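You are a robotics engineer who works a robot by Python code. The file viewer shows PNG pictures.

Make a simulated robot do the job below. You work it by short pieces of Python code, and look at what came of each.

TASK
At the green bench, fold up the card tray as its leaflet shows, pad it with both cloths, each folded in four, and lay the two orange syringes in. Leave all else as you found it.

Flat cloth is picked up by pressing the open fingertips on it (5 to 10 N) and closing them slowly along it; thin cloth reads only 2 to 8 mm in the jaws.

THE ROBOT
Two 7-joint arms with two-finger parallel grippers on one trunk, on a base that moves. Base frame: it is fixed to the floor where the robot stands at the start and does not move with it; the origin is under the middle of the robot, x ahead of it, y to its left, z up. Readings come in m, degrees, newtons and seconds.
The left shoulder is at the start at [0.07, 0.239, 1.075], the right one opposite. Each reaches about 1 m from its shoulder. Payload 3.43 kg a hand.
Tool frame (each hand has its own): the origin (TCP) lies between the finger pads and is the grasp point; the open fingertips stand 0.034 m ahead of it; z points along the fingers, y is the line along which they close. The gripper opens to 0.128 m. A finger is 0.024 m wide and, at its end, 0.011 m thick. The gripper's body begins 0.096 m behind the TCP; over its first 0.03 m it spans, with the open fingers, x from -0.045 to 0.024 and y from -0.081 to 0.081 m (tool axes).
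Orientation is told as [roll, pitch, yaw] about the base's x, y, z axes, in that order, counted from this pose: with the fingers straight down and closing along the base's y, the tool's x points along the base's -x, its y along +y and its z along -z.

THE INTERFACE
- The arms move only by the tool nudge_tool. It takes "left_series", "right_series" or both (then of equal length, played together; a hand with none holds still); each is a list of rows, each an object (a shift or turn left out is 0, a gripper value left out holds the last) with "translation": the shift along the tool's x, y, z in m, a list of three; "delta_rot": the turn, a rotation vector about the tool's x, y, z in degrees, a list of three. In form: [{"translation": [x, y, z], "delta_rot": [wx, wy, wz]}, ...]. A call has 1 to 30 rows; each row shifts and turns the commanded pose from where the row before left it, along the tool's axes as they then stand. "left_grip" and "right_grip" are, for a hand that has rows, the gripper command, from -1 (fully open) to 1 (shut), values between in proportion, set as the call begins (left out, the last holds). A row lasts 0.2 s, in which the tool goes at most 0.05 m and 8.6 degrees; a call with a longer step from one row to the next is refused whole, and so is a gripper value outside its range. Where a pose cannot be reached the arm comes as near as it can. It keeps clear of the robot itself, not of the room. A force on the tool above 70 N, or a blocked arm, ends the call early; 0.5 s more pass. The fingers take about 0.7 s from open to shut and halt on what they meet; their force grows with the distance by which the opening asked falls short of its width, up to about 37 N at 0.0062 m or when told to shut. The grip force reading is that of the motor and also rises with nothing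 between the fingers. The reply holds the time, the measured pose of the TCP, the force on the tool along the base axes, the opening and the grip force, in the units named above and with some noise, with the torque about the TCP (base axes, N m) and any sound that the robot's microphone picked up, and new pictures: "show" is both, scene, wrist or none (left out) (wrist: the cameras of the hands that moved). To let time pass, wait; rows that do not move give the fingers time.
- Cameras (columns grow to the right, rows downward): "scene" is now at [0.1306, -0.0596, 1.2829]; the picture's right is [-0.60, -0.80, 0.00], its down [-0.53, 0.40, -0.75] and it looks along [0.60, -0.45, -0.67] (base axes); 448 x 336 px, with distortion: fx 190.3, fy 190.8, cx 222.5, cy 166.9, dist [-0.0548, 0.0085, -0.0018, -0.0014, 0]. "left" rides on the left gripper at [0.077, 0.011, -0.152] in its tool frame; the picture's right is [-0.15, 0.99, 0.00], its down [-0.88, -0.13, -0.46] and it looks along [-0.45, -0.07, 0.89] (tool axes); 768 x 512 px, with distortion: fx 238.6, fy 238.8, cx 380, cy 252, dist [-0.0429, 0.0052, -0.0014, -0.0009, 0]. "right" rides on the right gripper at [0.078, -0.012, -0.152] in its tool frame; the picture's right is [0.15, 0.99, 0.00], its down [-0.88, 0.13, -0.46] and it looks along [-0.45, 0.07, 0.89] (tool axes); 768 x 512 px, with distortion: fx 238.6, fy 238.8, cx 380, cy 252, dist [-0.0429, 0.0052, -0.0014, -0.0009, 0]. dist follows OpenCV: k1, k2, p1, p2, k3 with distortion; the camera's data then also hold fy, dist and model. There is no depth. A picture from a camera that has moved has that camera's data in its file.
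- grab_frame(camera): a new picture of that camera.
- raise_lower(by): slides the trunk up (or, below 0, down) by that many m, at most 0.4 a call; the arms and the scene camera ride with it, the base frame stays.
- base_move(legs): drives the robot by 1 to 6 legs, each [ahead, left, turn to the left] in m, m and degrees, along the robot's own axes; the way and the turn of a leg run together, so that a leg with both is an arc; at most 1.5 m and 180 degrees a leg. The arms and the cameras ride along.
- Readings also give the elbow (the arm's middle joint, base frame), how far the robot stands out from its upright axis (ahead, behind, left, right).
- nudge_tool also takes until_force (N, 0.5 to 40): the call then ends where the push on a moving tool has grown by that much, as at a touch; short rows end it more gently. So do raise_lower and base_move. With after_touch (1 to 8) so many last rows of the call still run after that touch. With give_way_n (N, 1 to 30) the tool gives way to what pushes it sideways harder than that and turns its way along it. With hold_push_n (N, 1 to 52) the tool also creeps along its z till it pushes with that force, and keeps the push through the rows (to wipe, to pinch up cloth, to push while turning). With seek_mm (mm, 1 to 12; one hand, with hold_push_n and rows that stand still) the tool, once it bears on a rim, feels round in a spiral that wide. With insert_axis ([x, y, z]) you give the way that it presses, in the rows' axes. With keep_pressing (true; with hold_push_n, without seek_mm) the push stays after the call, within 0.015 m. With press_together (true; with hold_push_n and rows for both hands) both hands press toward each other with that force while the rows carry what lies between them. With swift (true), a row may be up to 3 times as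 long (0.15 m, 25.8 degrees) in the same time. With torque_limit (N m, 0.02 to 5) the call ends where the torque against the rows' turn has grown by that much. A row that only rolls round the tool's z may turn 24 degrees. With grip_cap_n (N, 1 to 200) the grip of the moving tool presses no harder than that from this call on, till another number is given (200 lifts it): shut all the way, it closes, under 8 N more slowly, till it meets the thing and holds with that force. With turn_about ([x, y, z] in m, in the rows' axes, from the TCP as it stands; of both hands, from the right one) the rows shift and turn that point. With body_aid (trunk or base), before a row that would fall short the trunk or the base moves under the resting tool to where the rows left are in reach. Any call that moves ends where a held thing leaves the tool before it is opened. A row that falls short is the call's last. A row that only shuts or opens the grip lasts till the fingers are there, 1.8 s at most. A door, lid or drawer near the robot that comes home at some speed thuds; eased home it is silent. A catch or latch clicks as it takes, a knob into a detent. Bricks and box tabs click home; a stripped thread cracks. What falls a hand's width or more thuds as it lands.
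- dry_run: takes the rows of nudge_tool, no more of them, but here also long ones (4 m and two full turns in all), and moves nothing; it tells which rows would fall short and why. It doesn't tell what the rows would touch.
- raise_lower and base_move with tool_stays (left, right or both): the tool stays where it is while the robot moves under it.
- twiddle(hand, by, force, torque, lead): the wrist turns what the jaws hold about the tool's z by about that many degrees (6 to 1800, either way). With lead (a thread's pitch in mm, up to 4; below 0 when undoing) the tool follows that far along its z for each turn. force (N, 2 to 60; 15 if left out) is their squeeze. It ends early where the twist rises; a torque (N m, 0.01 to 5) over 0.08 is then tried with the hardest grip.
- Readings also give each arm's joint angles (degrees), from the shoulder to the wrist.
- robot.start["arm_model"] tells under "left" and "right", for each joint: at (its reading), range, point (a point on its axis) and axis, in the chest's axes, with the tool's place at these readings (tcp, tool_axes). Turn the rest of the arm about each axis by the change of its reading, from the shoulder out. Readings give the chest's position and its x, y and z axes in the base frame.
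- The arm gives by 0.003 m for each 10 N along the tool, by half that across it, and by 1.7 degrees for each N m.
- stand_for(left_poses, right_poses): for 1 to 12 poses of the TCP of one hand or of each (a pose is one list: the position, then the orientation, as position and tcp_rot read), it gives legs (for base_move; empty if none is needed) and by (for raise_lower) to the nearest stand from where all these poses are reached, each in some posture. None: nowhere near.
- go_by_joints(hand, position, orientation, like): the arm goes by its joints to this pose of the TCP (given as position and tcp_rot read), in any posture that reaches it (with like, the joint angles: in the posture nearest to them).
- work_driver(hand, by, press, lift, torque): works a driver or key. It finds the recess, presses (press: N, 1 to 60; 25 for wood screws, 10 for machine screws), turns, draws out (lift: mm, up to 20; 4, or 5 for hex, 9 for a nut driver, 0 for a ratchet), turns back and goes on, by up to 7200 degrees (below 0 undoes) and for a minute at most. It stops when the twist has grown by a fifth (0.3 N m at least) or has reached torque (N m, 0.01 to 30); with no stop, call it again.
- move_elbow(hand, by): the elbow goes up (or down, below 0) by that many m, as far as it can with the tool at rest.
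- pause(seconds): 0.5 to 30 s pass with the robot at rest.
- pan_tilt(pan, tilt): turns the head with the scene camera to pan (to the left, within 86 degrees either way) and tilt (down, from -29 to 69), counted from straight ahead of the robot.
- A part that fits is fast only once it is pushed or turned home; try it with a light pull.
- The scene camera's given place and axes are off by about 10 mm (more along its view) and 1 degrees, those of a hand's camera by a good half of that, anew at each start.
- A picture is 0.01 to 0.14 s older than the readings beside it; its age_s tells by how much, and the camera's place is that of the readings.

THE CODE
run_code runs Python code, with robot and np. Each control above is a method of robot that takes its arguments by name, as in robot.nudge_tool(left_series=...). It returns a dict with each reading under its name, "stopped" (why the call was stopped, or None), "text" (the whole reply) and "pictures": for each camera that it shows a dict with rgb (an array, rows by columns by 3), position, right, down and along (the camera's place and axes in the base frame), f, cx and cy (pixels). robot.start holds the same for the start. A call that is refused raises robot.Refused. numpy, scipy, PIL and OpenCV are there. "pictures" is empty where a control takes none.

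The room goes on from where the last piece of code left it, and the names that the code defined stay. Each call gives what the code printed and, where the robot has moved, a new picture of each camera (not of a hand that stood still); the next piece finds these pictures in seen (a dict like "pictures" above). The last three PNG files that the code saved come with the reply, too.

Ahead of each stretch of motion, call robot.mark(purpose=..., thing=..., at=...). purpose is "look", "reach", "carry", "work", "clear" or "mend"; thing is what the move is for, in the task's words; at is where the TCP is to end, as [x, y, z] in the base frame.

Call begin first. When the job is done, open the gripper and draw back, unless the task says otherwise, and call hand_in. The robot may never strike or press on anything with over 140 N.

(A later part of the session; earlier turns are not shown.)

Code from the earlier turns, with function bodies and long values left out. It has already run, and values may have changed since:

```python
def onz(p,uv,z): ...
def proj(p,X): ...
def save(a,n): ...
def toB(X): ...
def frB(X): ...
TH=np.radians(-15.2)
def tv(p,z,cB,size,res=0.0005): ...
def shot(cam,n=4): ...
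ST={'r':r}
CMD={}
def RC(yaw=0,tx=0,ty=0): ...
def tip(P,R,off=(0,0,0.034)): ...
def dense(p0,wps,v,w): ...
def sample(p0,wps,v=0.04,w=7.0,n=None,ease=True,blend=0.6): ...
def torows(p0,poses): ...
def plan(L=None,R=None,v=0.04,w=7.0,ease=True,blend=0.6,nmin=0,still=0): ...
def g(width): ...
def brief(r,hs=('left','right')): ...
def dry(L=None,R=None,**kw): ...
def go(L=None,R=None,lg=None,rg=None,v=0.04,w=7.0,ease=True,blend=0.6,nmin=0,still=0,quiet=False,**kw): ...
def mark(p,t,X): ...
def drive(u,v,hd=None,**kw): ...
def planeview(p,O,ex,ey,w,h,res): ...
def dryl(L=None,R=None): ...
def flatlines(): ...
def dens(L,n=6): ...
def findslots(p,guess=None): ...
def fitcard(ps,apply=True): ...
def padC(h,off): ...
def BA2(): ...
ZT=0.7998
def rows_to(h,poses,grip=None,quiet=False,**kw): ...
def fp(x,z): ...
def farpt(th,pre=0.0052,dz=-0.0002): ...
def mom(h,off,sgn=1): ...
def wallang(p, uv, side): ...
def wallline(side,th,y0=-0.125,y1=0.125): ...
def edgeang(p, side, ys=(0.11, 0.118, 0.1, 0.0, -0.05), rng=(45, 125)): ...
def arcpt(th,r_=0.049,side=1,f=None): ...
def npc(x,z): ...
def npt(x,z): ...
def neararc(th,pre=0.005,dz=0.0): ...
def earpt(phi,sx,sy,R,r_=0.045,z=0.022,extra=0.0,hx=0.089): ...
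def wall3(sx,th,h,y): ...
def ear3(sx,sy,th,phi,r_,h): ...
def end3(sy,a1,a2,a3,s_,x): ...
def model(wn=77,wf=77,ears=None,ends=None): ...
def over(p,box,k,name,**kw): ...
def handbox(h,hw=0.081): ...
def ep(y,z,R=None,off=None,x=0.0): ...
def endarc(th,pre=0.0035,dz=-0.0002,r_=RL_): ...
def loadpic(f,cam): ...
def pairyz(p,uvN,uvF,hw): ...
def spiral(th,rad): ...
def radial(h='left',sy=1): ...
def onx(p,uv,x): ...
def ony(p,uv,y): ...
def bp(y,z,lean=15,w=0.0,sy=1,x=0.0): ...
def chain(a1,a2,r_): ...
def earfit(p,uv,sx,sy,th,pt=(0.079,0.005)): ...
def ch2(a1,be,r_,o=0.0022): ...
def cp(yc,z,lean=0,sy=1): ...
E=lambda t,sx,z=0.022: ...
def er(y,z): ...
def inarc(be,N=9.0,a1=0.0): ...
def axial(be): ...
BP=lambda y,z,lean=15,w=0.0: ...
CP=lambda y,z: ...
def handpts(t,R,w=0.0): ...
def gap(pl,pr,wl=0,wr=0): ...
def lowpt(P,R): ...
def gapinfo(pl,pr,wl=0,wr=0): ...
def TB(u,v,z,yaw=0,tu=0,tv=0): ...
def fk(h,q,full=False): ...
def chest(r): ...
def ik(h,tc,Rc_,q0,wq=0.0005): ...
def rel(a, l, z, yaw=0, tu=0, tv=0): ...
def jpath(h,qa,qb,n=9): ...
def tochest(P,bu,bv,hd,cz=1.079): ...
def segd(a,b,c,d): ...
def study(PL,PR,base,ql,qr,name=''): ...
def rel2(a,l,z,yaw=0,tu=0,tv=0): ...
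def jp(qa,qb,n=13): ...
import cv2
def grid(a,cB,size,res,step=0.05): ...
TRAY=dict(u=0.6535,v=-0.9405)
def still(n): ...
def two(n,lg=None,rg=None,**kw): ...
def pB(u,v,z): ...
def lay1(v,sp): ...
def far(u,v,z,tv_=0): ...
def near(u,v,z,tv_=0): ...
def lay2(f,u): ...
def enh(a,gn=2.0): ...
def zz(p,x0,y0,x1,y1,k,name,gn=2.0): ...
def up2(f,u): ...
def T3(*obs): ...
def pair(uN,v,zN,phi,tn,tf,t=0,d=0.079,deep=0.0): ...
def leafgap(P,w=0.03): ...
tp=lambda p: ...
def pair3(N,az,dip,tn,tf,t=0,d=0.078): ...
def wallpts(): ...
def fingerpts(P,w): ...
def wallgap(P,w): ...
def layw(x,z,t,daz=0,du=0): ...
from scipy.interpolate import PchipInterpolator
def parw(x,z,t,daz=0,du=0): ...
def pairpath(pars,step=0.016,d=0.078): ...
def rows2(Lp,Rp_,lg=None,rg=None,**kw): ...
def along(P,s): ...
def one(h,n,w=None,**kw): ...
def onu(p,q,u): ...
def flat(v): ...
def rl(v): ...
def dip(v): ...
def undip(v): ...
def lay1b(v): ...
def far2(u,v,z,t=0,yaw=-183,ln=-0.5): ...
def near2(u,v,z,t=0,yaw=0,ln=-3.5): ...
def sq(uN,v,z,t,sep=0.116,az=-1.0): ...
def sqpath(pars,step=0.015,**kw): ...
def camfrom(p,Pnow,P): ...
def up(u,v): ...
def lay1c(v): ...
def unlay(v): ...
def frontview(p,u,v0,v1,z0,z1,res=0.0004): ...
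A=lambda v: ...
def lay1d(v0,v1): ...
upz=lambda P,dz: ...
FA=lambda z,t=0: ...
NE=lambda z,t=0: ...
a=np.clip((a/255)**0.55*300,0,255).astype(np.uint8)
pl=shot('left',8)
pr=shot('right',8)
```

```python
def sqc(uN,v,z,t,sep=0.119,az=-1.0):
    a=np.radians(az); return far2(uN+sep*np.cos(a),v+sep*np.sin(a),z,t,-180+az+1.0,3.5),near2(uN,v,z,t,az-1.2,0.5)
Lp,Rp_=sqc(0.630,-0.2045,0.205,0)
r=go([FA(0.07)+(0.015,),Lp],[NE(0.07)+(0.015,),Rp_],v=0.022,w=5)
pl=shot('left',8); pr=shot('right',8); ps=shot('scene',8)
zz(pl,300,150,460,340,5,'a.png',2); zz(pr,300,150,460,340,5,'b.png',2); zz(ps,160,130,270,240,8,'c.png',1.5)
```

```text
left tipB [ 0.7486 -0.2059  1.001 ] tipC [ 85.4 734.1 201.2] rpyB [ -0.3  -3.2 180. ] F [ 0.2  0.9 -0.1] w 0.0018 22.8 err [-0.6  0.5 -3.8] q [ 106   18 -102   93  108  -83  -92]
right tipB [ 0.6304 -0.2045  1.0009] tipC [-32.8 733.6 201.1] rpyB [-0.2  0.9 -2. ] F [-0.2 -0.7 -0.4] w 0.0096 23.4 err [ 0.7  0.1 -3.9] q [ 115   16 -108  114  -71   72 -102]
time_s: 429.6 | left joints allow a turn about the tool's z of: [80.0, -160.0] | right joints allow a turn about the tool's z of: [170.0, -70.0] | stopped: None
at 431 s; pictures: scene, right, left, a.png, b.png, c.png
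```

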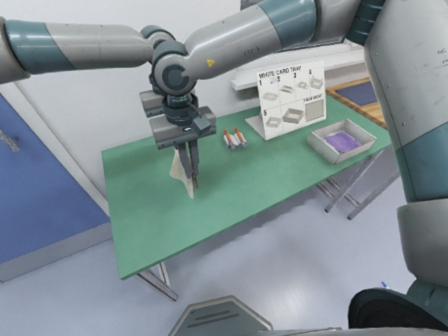

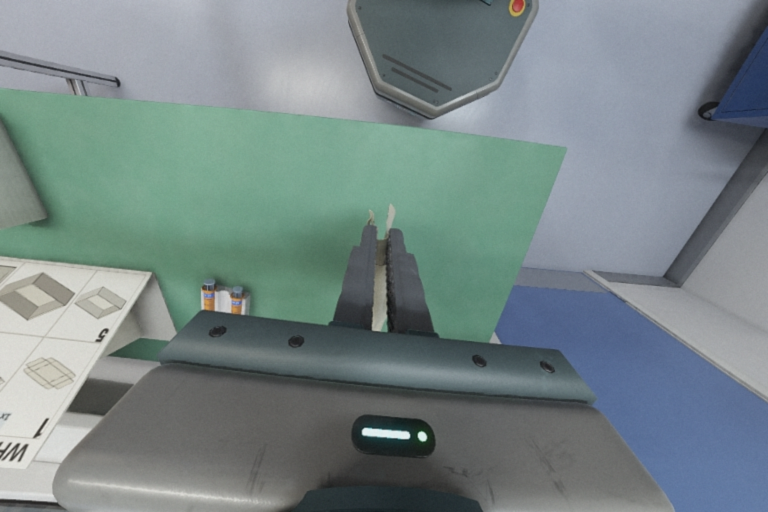

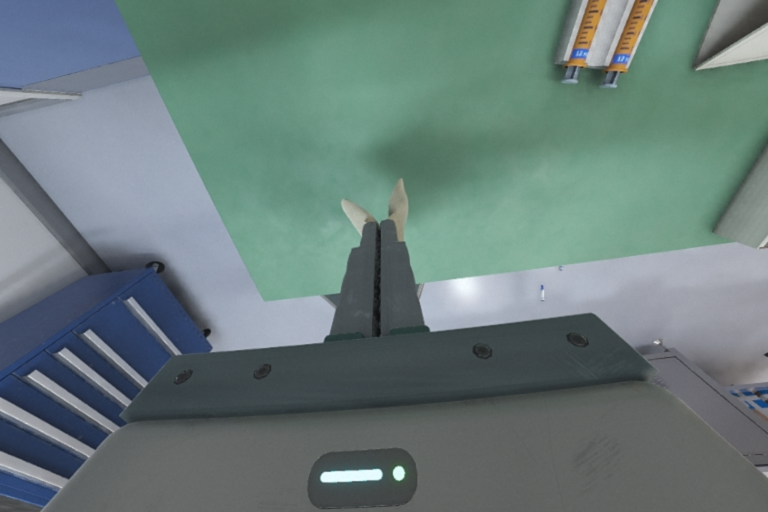

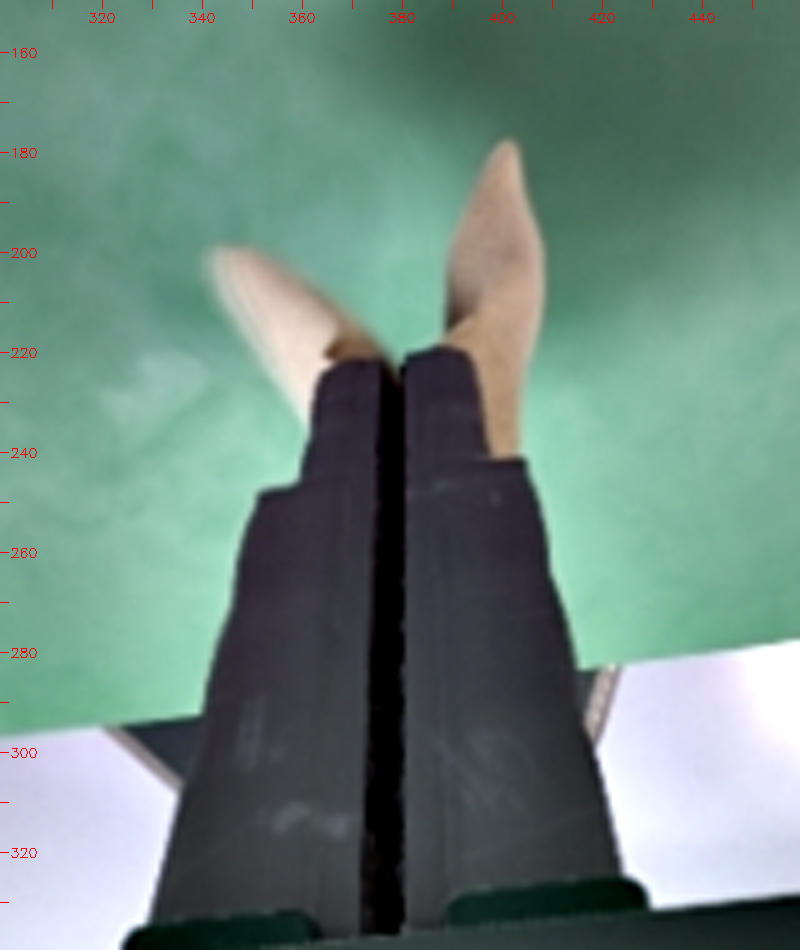

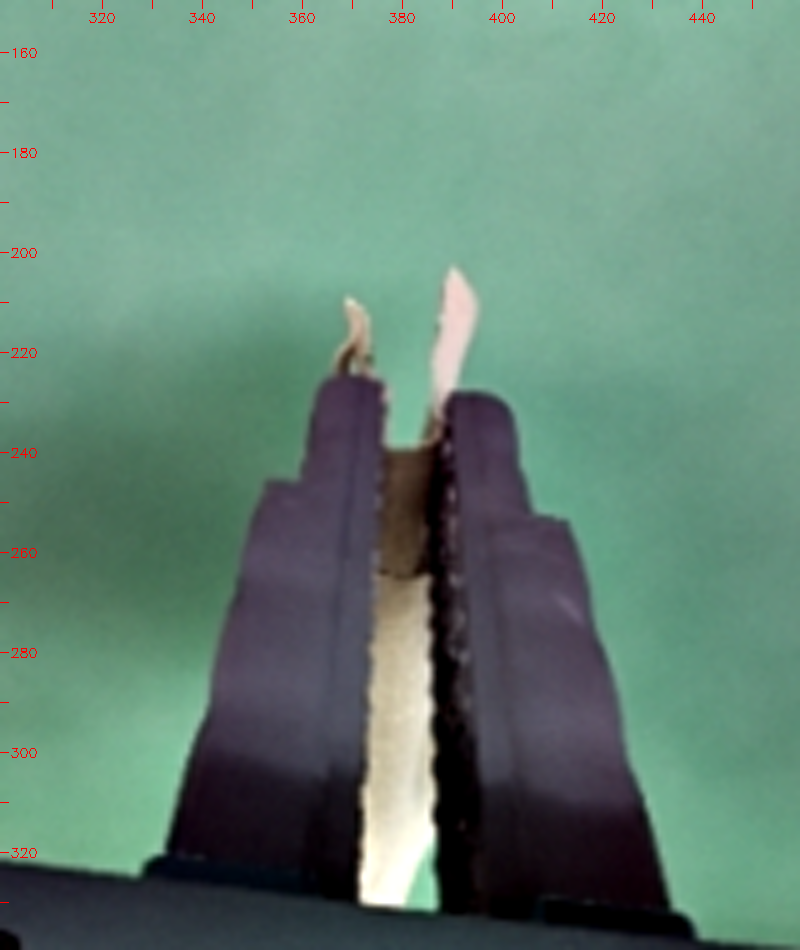

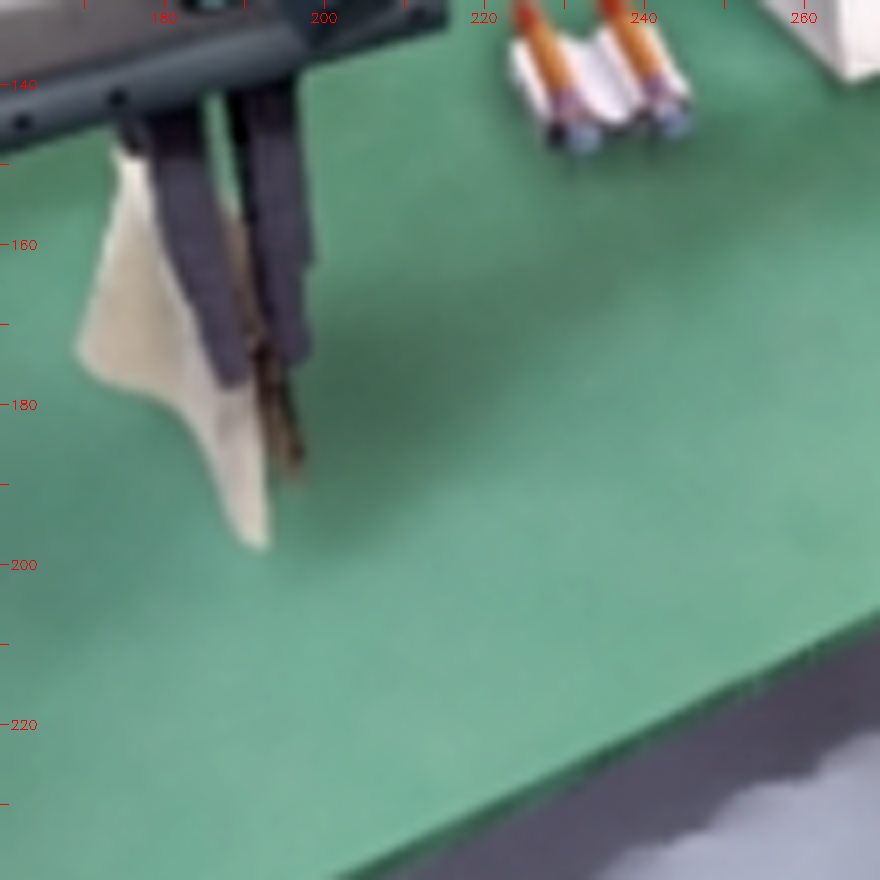

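```python
pl=shot('left',8); pr=shot('right',8); ps=shot('scene',8); SYL5=pl
zz(pl,300,150,460,280,5,'a.png',2); zz(ps,160,130,230,210,10,'c.png',1.5)
zz(ps,300,110,390,175,10,'b.png',1.5)
```

```text
at 431 s; pictures: a.png, c.png, b.png
```

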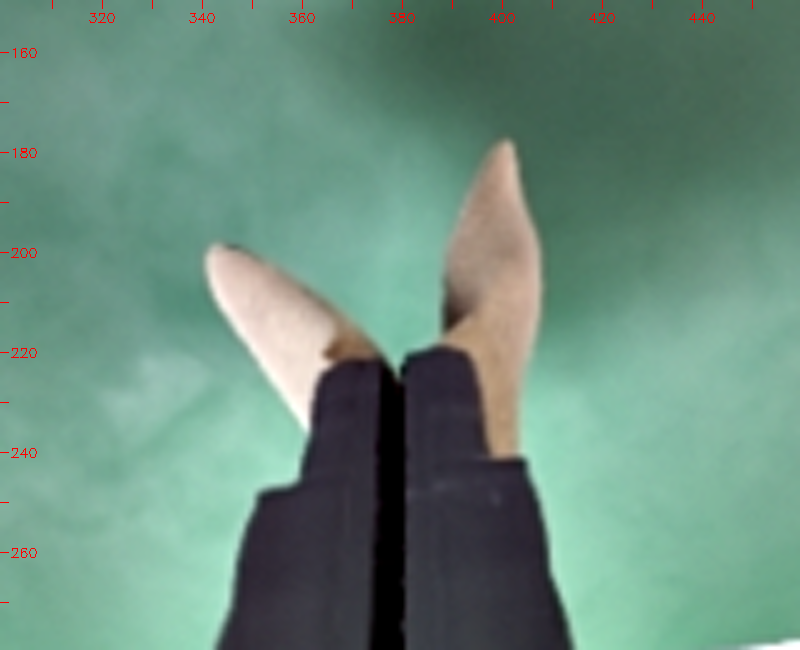

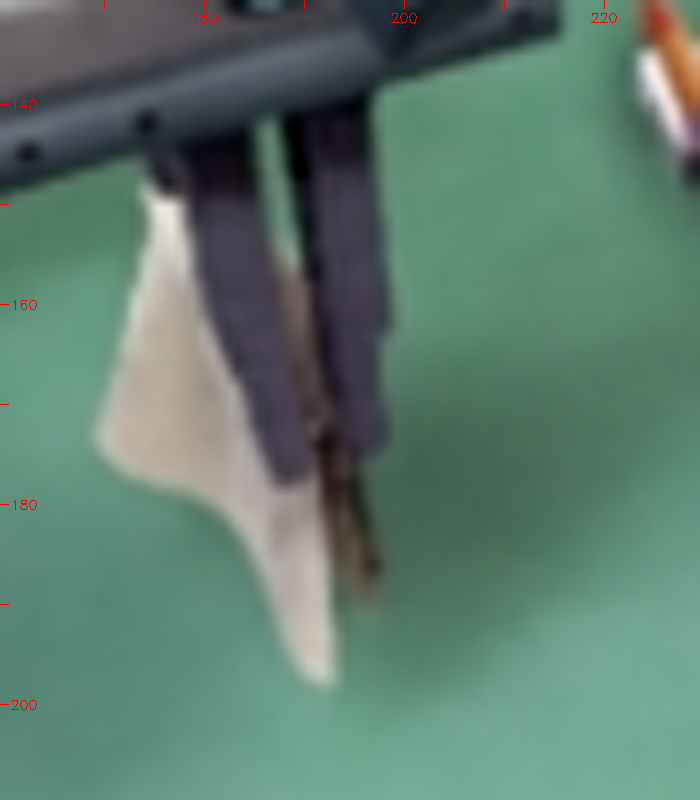

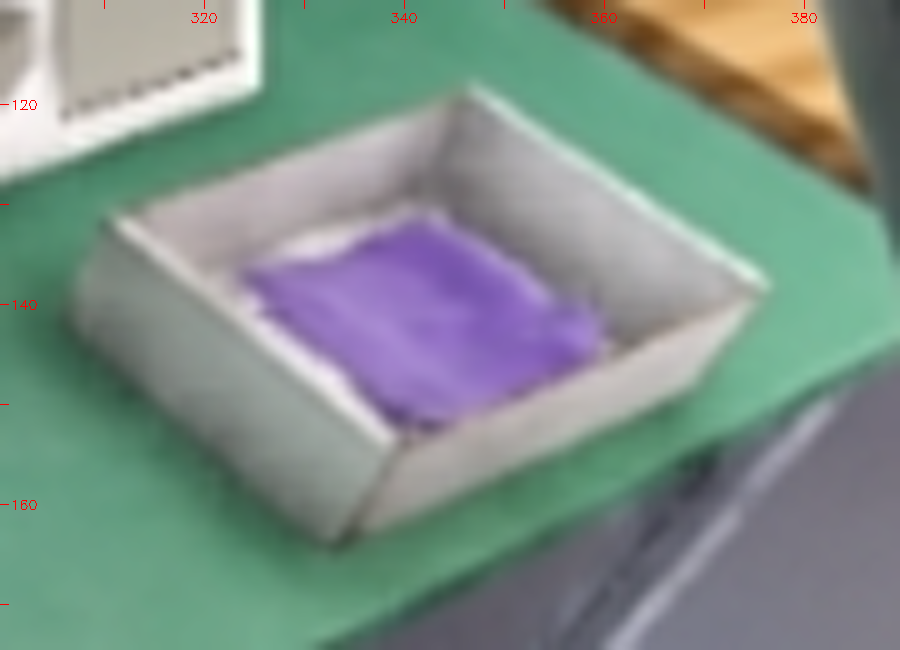

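```python
print('far +v corner',T3((pl,(342,199)),(ps,(169,173.5))))
print('near +v corner',T3((pr,(390,203)),(ps,(192,198))))
print('near -v corner',T3((pr,(369.5,209)),(ps,(196.5,190))))
for z in(0.11,0.10,0.09,0.08):
    print(z,'far -v',(toB(onz(pl,(401,177),ZT+z))-[0,0,ZT]).round(3),'far +v',(toB(onz(pl,(342,199),ZT+z))-[0,0,ZT]).round(3),'near+v',(toB(onz(pr,(390,203),ZT+z))-[0,0,ZT]).round(3),'near-v',(toB(onz(pr,(369.5,209),ZT+z))-[0,0,ZT]).round(3))
brief(ST['r'])
print(TRAY)
```

```text
far +v corner (array([ 0.7494, -0.1581,  0.0973]), [1.2, 0.4])
near +v corner (array([ 0.6265, -0.1933,  0.0934]), [0.8, 0.3])
near -v corner (array([ 0.6319, -0.2154,  0.1157]), [3.2, 1.3])
0.11 far -v [ 0.768 -0.232  0.11 ] far +v [ 0.753 -0.162  0.11 ] near+v [ 0.622 -0.195  0.11 ] near-v [ 0.632 -0.219  0.11 ]
0.1 far -v [ 0.766 -0.232  0.1  ] far +v [ 0.75 -0.16  0.1 ] near+v [ 0.624 -0.195  0.1  ] near-v [ 0.635 -0.219  0.1  ]
0.09 far -v [ 0.763 -0.233  0.09 ] far +v [ 0.747 -0.158  0.09 ] near+v [ 0.627 -0.194  0.09 ] near-v [ 0.638 -0.22   0.09 ]
0.08 far -v [ 0.761 -0.233  0.08 ] far +v [ 0.744 -0.156  0.08 ] near+v [ 0.629 -0.193  0.08 ] near-v [ 0.641 -0.22   0.08 ]
left tipB [ 0.7486 -0.2059  1.001 ] tipC [ 85.4 734.1 201.2] rpyB [ -0.3  -3.2 180. ] F [ 0.2  0.9 -0.1] w 0.0018 22.8 err [-0.6  0.5 -3.8] q [ 106   18 -102   93  108  -83  -92]
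right tipB [ 0.6304 -0.2045  1.0009] tipC [-32.8 733.6 201.1] rpyB [-0.2  0.9 -2. ] F [-0.2 -0.7 -0.4] w 0.0096 23.4 err [ 0.7  0.1 -3.9] q [ 115   16 -108  114  -71   72 -102]
time_s: 429.6 | left joints allow a turn about the tool's z of: [80.0, -160.0] | right joints allow a turn about the tool's z of: [170.0, -70.0] | stopped: None
{'u': 0.6535, 'v': -0.9405}
at 431 s; pictures: none, as the robot has not moved
```

```python
r=ST['r']; print(r['chest position'],r['robot x, y, heading'],toB(list(r['robot x, y, heading'][:2])+[0]),np.degrees(TH))
```

```text
[0.1499, -0.115, 1.2031] [0.1467, -0.1147, -30.7] [ 0.1716 -0.0722  0.    ] -15.2
at 431 s; pictures: none, as the robot has not moved
```

```python
ql0=np.array(r['left_joint angles']); qr0=np.array(r['right_joint angles'])
pars=[(0.592,-0.772,0.128,-3),(0.592,-0.818,0.126,-7),(0.592,-0.862,0.106,-12),(0.592,-0.885,0.076,-16),(0.592,-0.912,0.05,-19),(0.592,-0.942,0.028,-20)]
for base in [(0.134,-0.645,-15.5,1.2),(0.134,-0.68,-15.5,1.2),(0.134,-0.68,-10,1.2),(0.134,-0.645,-15.5,1.12)]:
    print(base); ql,qr=ql0,qr0
    for q in [pars[0],pars[2],pars[-1]]:
        ql,qr=study(*sqc(*q),base,ql,qr,str(q[1]))
for q in pars:
    a,b=sqc(*q); print(q,wallgap(a,0.018),wallgap(b,0.022),round(leafgap(a),3),round(gap(a,b,0.02,0.02),3))
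```

```text
(0.134, -0.645, -15.5, 1.2)
-0.772   L [ 100   16 -106   92  103  -80  -91] 0.0 R [ 108   16 -112  116  -80   65  -99] 0.0 d [0.132 0.133 0.132] gap 0.025 elb z 0.47 0.52
-0.862   L [  97   -3 -107   68  106  -89  -96] 0.0 R [ 104   34 -114  118  -81   60 -115] 0.0 d [0.13  0.133 0.13 ] gap 0.025 elb z 0.44 0.48
-0.942   L [  79  -23  -90   31   77 -102 -110] 0.92 R [  94   46 -115  111  -80   54 -135] 0.0 d [0.119 0.127 0.119] gap 0.025 elb z 0.33 0.41
(0.134, -0.68, -15.5, 1.2)
-0.772   L [ 101   20 -106   97  103  -80  -91] 0.0 R [ 108   12 -111  114  -79   65  -96] 0.0 d [0.132 0.133 0.132] gap 0.025 elb z 0.47 0.52
-0.862   L [  98    2 -108   76  105  -87  -94] 0.0 R [ 104   29 -113  118  -81   59 -110] 0.0 d [0.131 0.133 0.131] gap 0.025 elb z 0.45 0.48
-0.942   L [  87  -19 -113   40  103  -94 -107] 0.0 R [  94   42 -116  113  -82   52 -129] 0.0 d [0.123 0.133 0.123] gap 0.025 elb z 0.37 0.41
(0.134, -0.68, -10, 1.2)
-0.772   L [ 100   13 -105   91  103  -80  -95] 0.0 R [ 108   18 -112  119  -81   64  -92] 0.0 d [0.131 0.133 0.131] gap 0.025 elb z 0.47 0.52
-0.862   L [  97   -6 -107   69  105  -89  -99] 0.0 R [ 105   36 -115  123  -83   59 -106] 0.0 d [0.129 0.133 0.129] gap 0.025 elb z 0.44 0.48
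-0.942   L [  78  -23  -90   37   76 -102 -109] 1.22 R [  96   49 -118  117  -84   51 -127] 0.0 d [0.12  0.126 0.12 ] gap 0.025 elb z 0.32 0.42
(0.134, -0.645, -15.5, 1.12)
-0.772   L [ 106   16 -102   91  109  -86  -93] 0.0 R [ 114   18 -107  115  -70   70 -103] 0.0 d [0.132 0.133 0.132] gap 0.025 elb z 0.43 0.49
-0.862   L [ 103   -3 -105   68  110  -94  -97] 0.0 R [ 110   35 -108  118  -72   67 -116] 0.0 d [0.13  0.133 0.13 ] gap 0.025 elb z 0.41 0.44
-0.942   L [  86  -23  -90   32   83 -107 -110] 0.48 R [ 100   48 -111  114  -74   61 -134] 0.0 d [0.119 0.13  0.12 ] gap 0.025 elb z 0.3 0.37
(0.592, -0.772, 0.128, -3) 0.0671 0.0668 0.158 0.025
(0.592, -0.818, 0.126, -7) 0.0597 0.0591 0.155 0.025
(0.592, -0.862, 0.106, -12) 0.0392 0.0377 0.143 0.025
(0.592, -0.885, 0.076, -16) 0.0155 0.0102 0.125 0.025
(0.592, -0.912, 0.05, -19) 0.0128 0.0092 0.11 0.025
(0.592, -0.942, 0.028, -20) 0.0108 0.0095 0.099 0.025
at 431 s; pictures: none, as the robot has not moved
```

```python
mark('carry','cream cloth',sqc(*pars[-1])[1])
r=drive(0.134,-0.678,np.degrees(TH)-15.5)
pl=shot('left',8); pr=shot('right',8); ps=shot('scene',8)
cB=(0.655,-0.92); res=0.0005
a=grid(enh(tv(pl,ZT+0.065,cB,(0.36,0.24),res),1.5),cB,0,res,0.02)
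b=grid(enh(tv(pr,ZT+0.065,cB,(0.36,0.24),res),1.5),cB,0,res,0.02)
save(np.vstack([a,b]),'tv.png')
a=grid(enh(tv(pl,ZT+0.01,cB,(0.36,0.24),res),1.5),cB,0,res,0.02)
b=grid(enh(tv(pr,ZT+0.01,cB,(0.36,0.24),res),1.5),cB,0,res,0.02)
save(np.vstack([a,b]),'tv2.png')
```

```text
base [ 0.129  -0.6732  0.    ] -31.3
left tipB [ 0.7086 -0.8082  1.001 ] tipC [ 54.7 131.2 201.2] rpyB [ -0.3  -3.2 179.9] F [-0.1  0.3 -0.6] w 0.0018 22.3 err [0. 0. 0.] q [ 106   18 -102   93  108  -83  -92]
right tipB [ 0.5911 -0.806   1.001 ] tipC [-62.8 131.6 201.2] rpyB [-0.1  1.  -2.3] F [ 0.4 -0.2 -0.2] w 0.0096 22.8 err [0. 0. 0.] q [ 115   16 -108  114  -71   72 -102]
time_s: 434.4 | stopped: None
at 435 s; pictures: scene, right, left, tv.png, tv2.png
```

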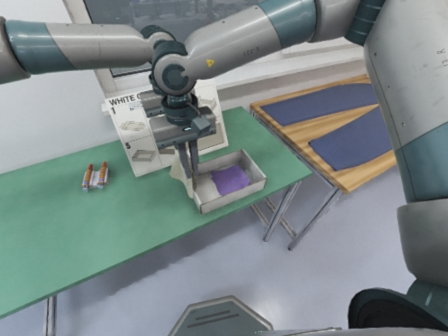

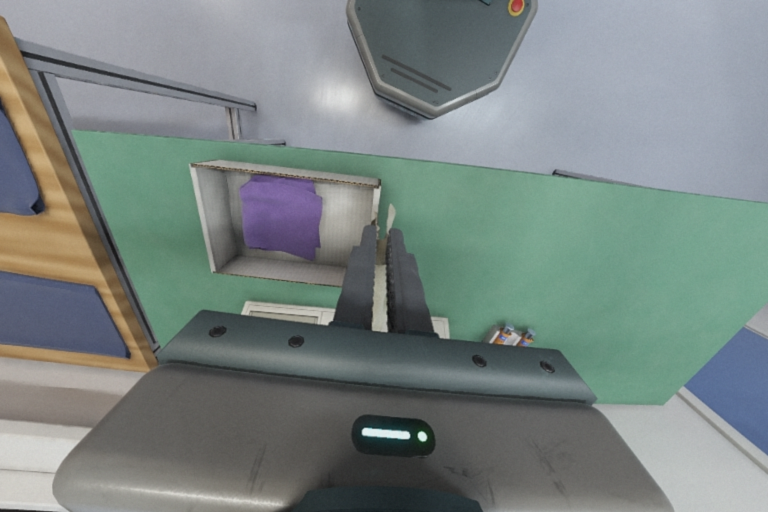

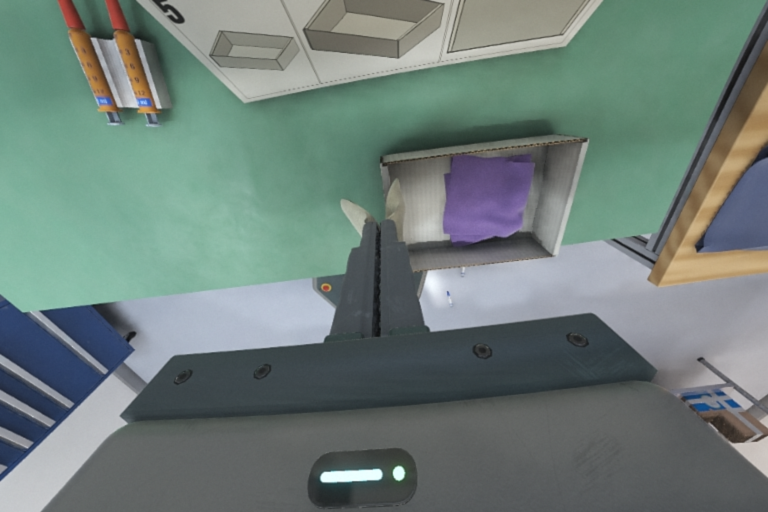

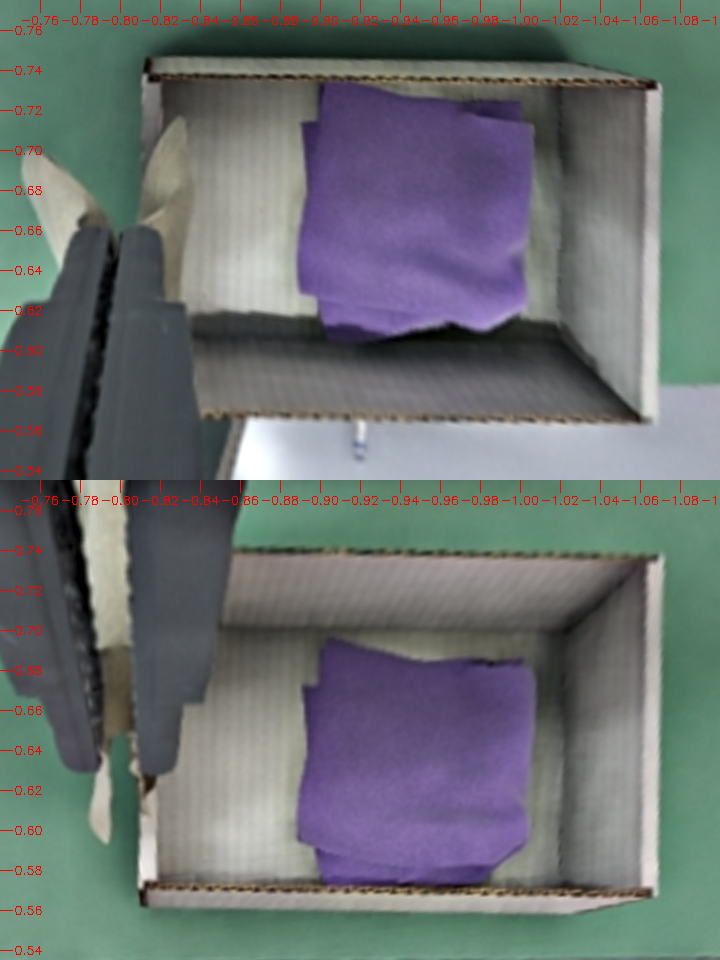

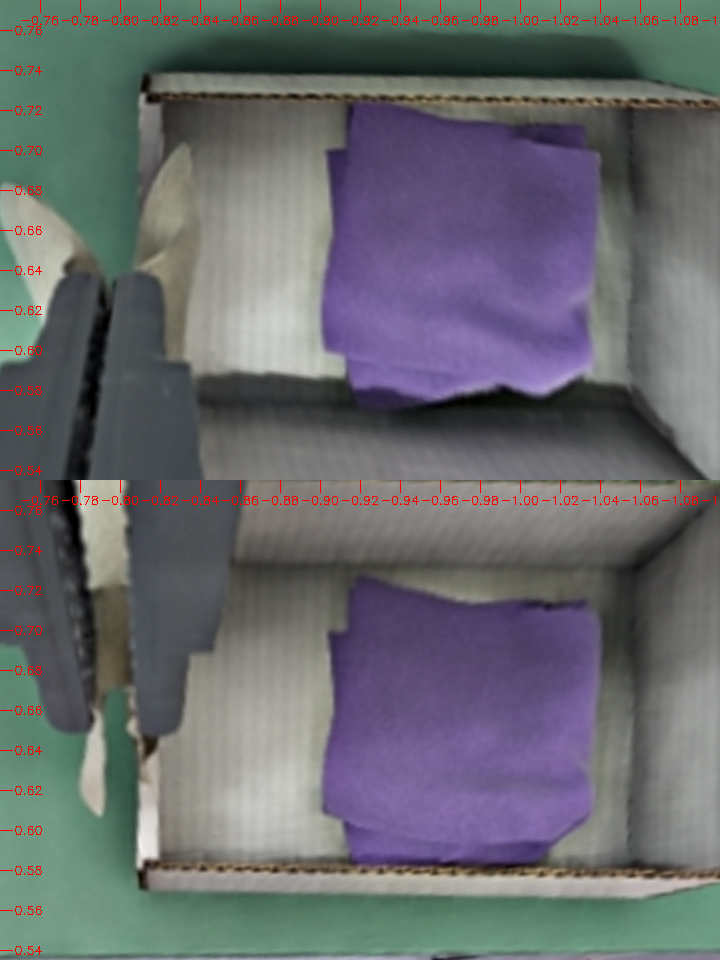

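```python
def sqpathc(pars,step=0.015,**kw):
    A=np.array(pars,float); s=np.r_[0,np.cumsum(np.maximum(np.linalg.norm(np.diff(A[:,:3],axis=0),axis=1),np.abs(np.diff(A[:,3]))*step/5))]
    n=int(np.ceil(s[-1]/step))+2; w=np.ones(n); w[0]=w[-1]=0.4; w[1]=w[-2]=0.8; k=np.cumsum(w)/w.sum()*s[-1]
    W=[sqc(*q,**kw) for q in PchipInterpolator(s,A)(k)]; return [w[0] for w in W],[w[1] for w in W]
p1=[(0.5912,-0.806,0.201,0),(0.592,-0.775,0.183,0),(0.592,-0.767,0.152,-1),(0.592,-0.782,0.129,-4),(0.592,-0.818,0.126,-7),(0.592,-0.862,0.106,-12)]
Lp,Rp_=sqpathc(p1,0.013,sep=0.118)
print(len(Lp),robot.dry_run(left_series=torows(CMD['left'],Lp),right_series=torows(CMD['right'],Rp_))['text'])
r=rows2(Lp,Rp_)
pl=shot('left',8); pr=shot('right',8); ps=shot('scene',8)
zz(pl,250,130,520,330,4,'a.png',1.5); zz(pr,250,130,520,330,4,'b.png',1.5); zz(ps,170,130,280,225,8,'c.png',1.5)
```

```text
16 every row is in reach
left tipB [ 0.7101 -0.8646  0.9061] tipC [ 57.1  74.9 106.3] rpyB [ -11.7   -3.4 -179.8] F [-0.3  1.9 -0.5] w 0.0018 22.7 err [ 0.1 -0.4  0.3] q [  98    2 -108   75  105  -87  -94]
right tipB [ 0.5914 -0.8623  0.9062] tipC [-61.7  75.3 106.4] rpyB [12.  1. -2.] F [ 0.4 -0.5  0.5] w 0.0096 23.6 err [-0.6 -0.3  0.4] q [ 104   30 -113  118  -81   59 -111]
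time_s: 438.6 | left joints allow a turn about the tool's z of: [70.0, -170.0] | right joints allow a turn about the tool's z of: [300.0, -60.0] | stopped: None
at 439 s; pictures: scene, right, left, a.png, b.png, c.png
```

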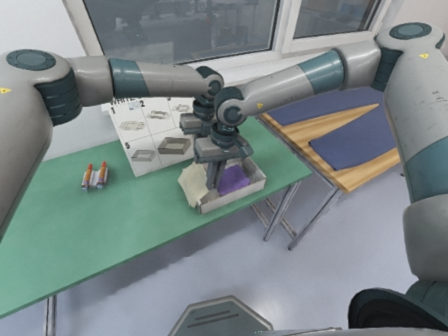

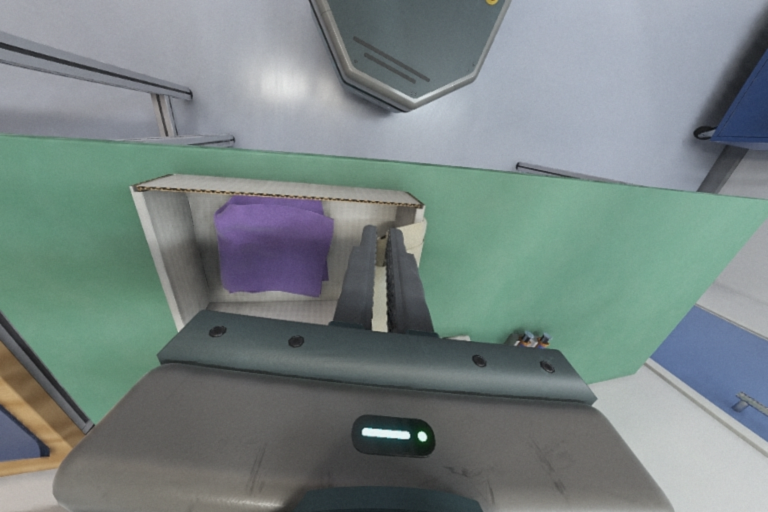

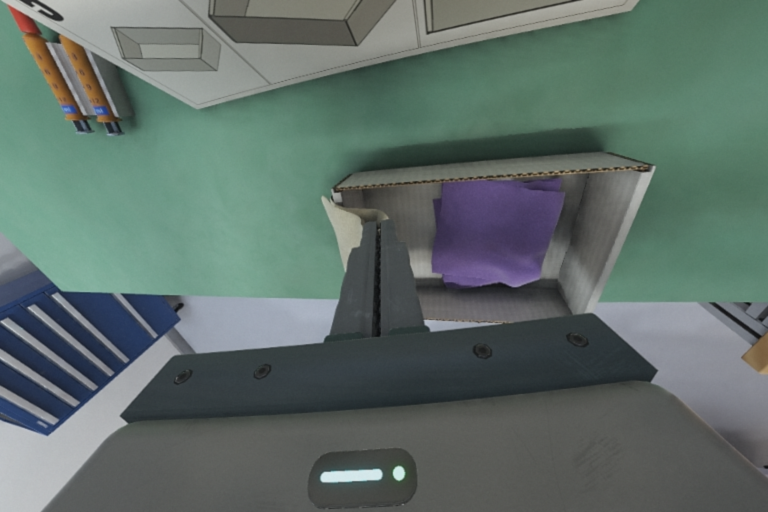

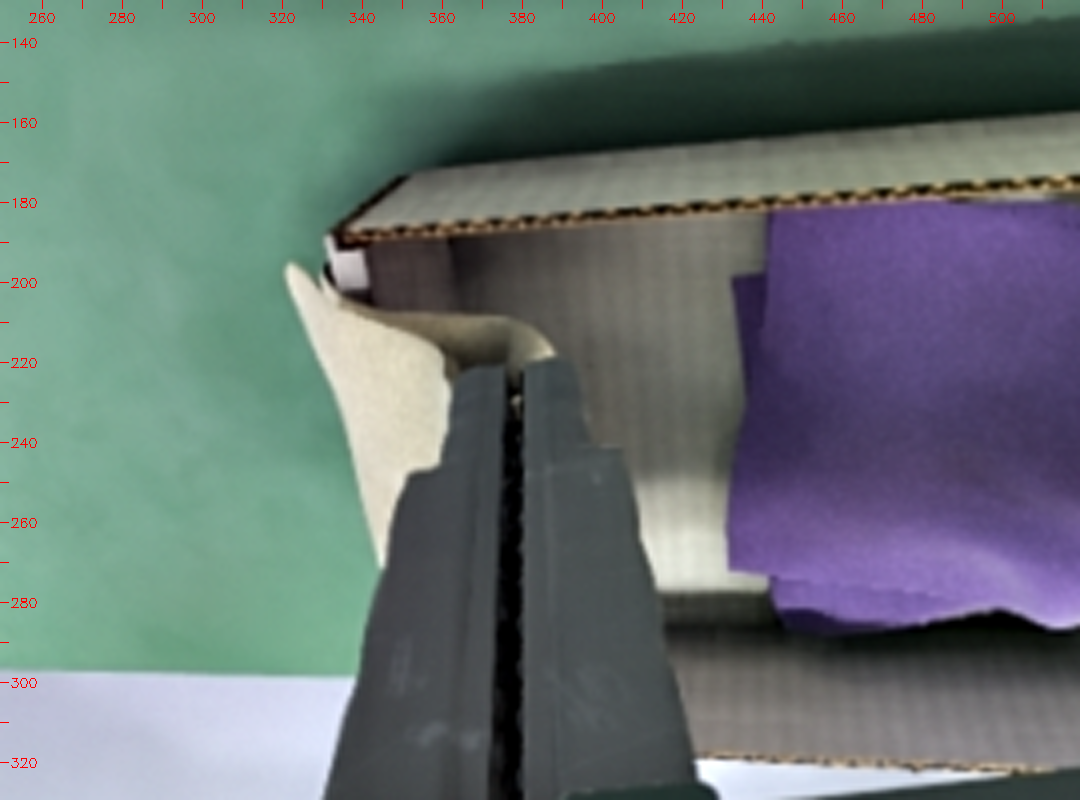

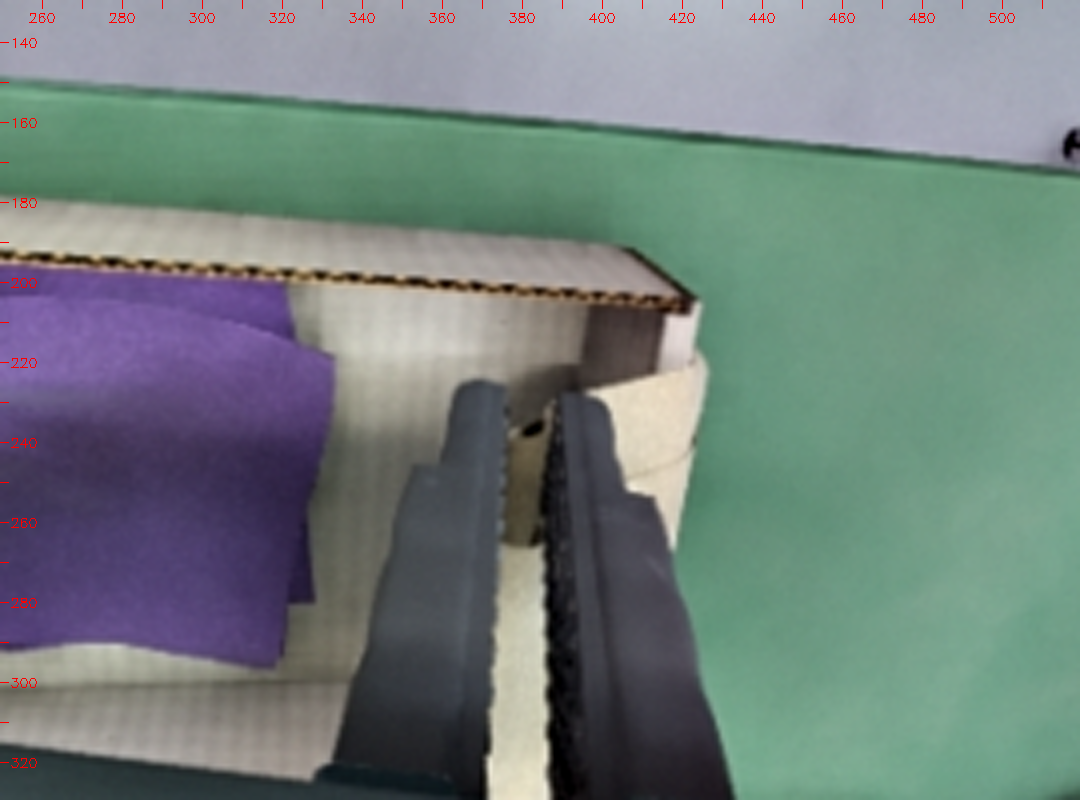

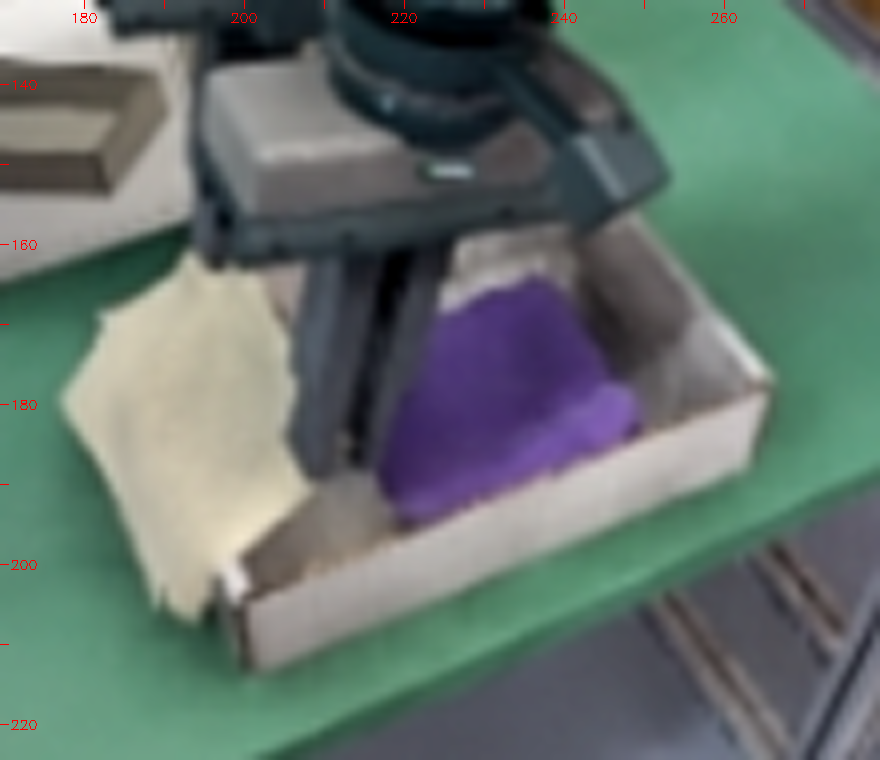

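```python
p2=[(0.592,-0.862,0.106,-12),(0.592,-0.888,0.079,-16),(0.592,-0.917,0.053,-19),(0.592,-0.945,0.031,-20)]
Lp,Rp_=sqpathc(p2,0.010,sep=0.118)
print(len(Lp),robot.dry_run(left_series=torows(CMD['left'],Lp),right_series=torows(CMD['right'],Rp_))['text'])
r=rows2(Lp,Rp_)
pl=shot('left',8); pr=shot('right',8); ps=shot('scene',8)
zz(pl,220,130,520,340,3,'a.png',1.5); zz(pr,250,130,550,340,3,'b.png',1.5); zz(ps,170,130,280,225,8,'c.png',1.5)
```

```text
14 every row is in reach
left tipB [ 0.7098 -0.9479  0.8315] tipC [58.  -8.4 31.7] rpyB [ -19.9   -3.4 -179.2] F [-0.1  1.3 -1.8] w 0.0018 22.2 err [-0.2 -0.7  0.7] q [  87  -20 -113   37  103  -94 -108]
right tipB [ 0.5916 -0.9455  0.8311] tipC [-60.2  -7.8  31.3] rpyB [19.8  1.1 -1.9] F [ 0.4 -0.4  0.9] w 0.0096 23.9 err [-0.5 -0.4  0.4] q [  94   43 -115  113  -82   53 -130]
time_s: 443.1 | left joints allow a turn about the tool's z of: [60.0, -170.0] | right joints allow a turn about the tool's z of: [320.0, -40.0] | stopped: None
at 443 s; pictures: scene, right, left, a.png, b.png, c.png
```

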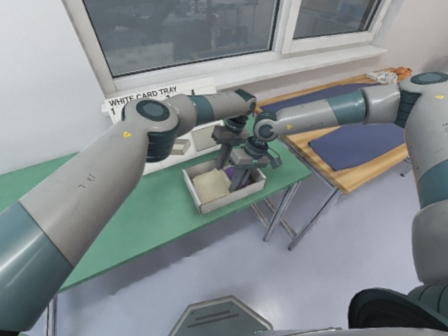

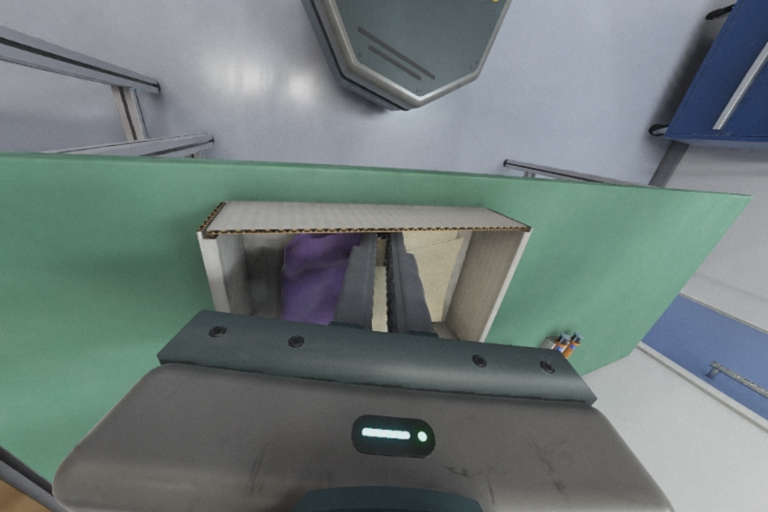

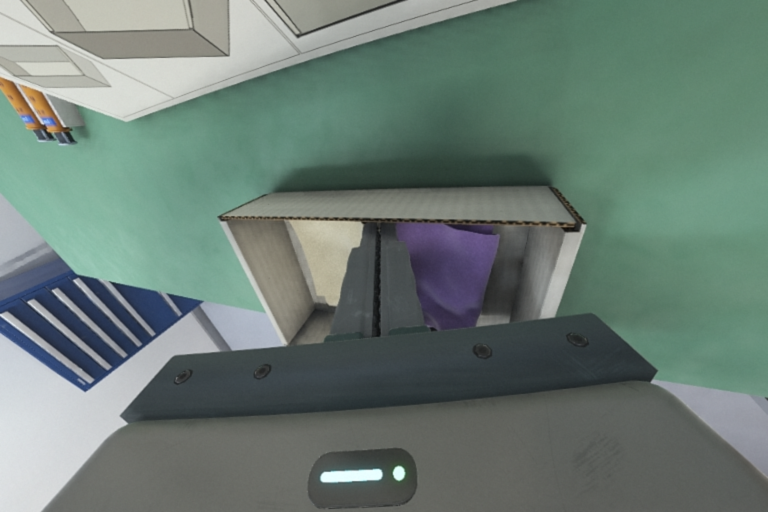

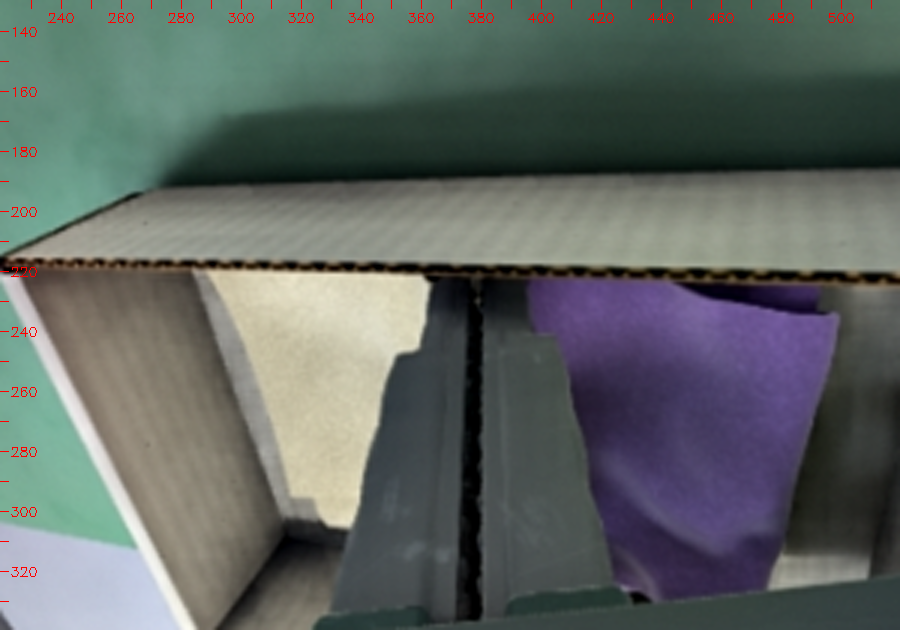

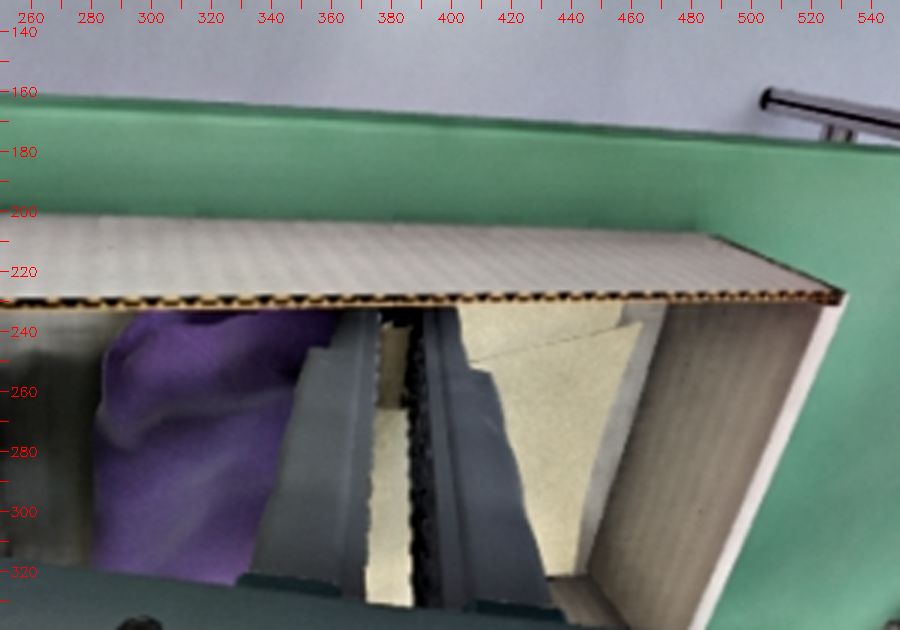

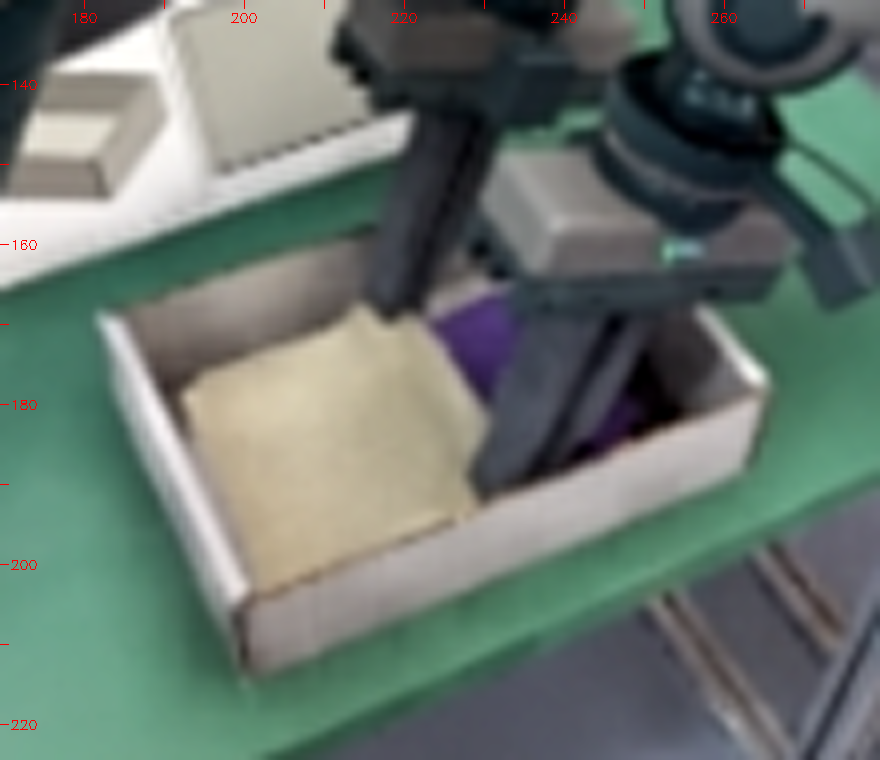

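```python
cB=(0.655,-0.92); res=0.0004
a=grid(enh(tv(pl,ZT+0.008,cB,(0.30,0.20),res),2.5),cB,0,res,0.02)
b=grid(enh(tv(pr,ZT+0.008,cB,(0.30,0.20),res),2.5),cB,0,res,0.02)
save(np.vstack([a,b]),'tv.png')
# syringes from saved pictures
for n in ['SYL','SYR','SYS','SYL2','SYR2','SYL3','SYR3','SYL4','SYL5']:
    p=globals()[n]; print(n,(toB(p['position'])-[0,0,ZT]).round(3),proj(p,frB([0.9,-0.5,ZT+0.02])).round())
```

```text
SYL [ 0.705 -0.325  0.189] [[608. 307.]]
SYR [ 0.683 -0.519  0.2  ] [[676. 158.]]
SYS [ 0.237 -0.4    0.601] [[175. 146.]]
SYL2 [ 0.749 -0.325  0.337] [[496. 245.]]
SYR2 [ 0.73  -0.521  0.348] [[518. 139.]]
SYL3 [ 0.674 -0.359  0.263] [[621.  56.]]
SYR3 [ 0.477 -0.55   0.249] [[535. 309.]]
SYL4 [ 0.853 -0.131  0.249] [[723. 220.]]
SYL5 [ 0.833 -0.217  0.377] [[615.  13.]]
at 443 s; pictures: tv.png
```

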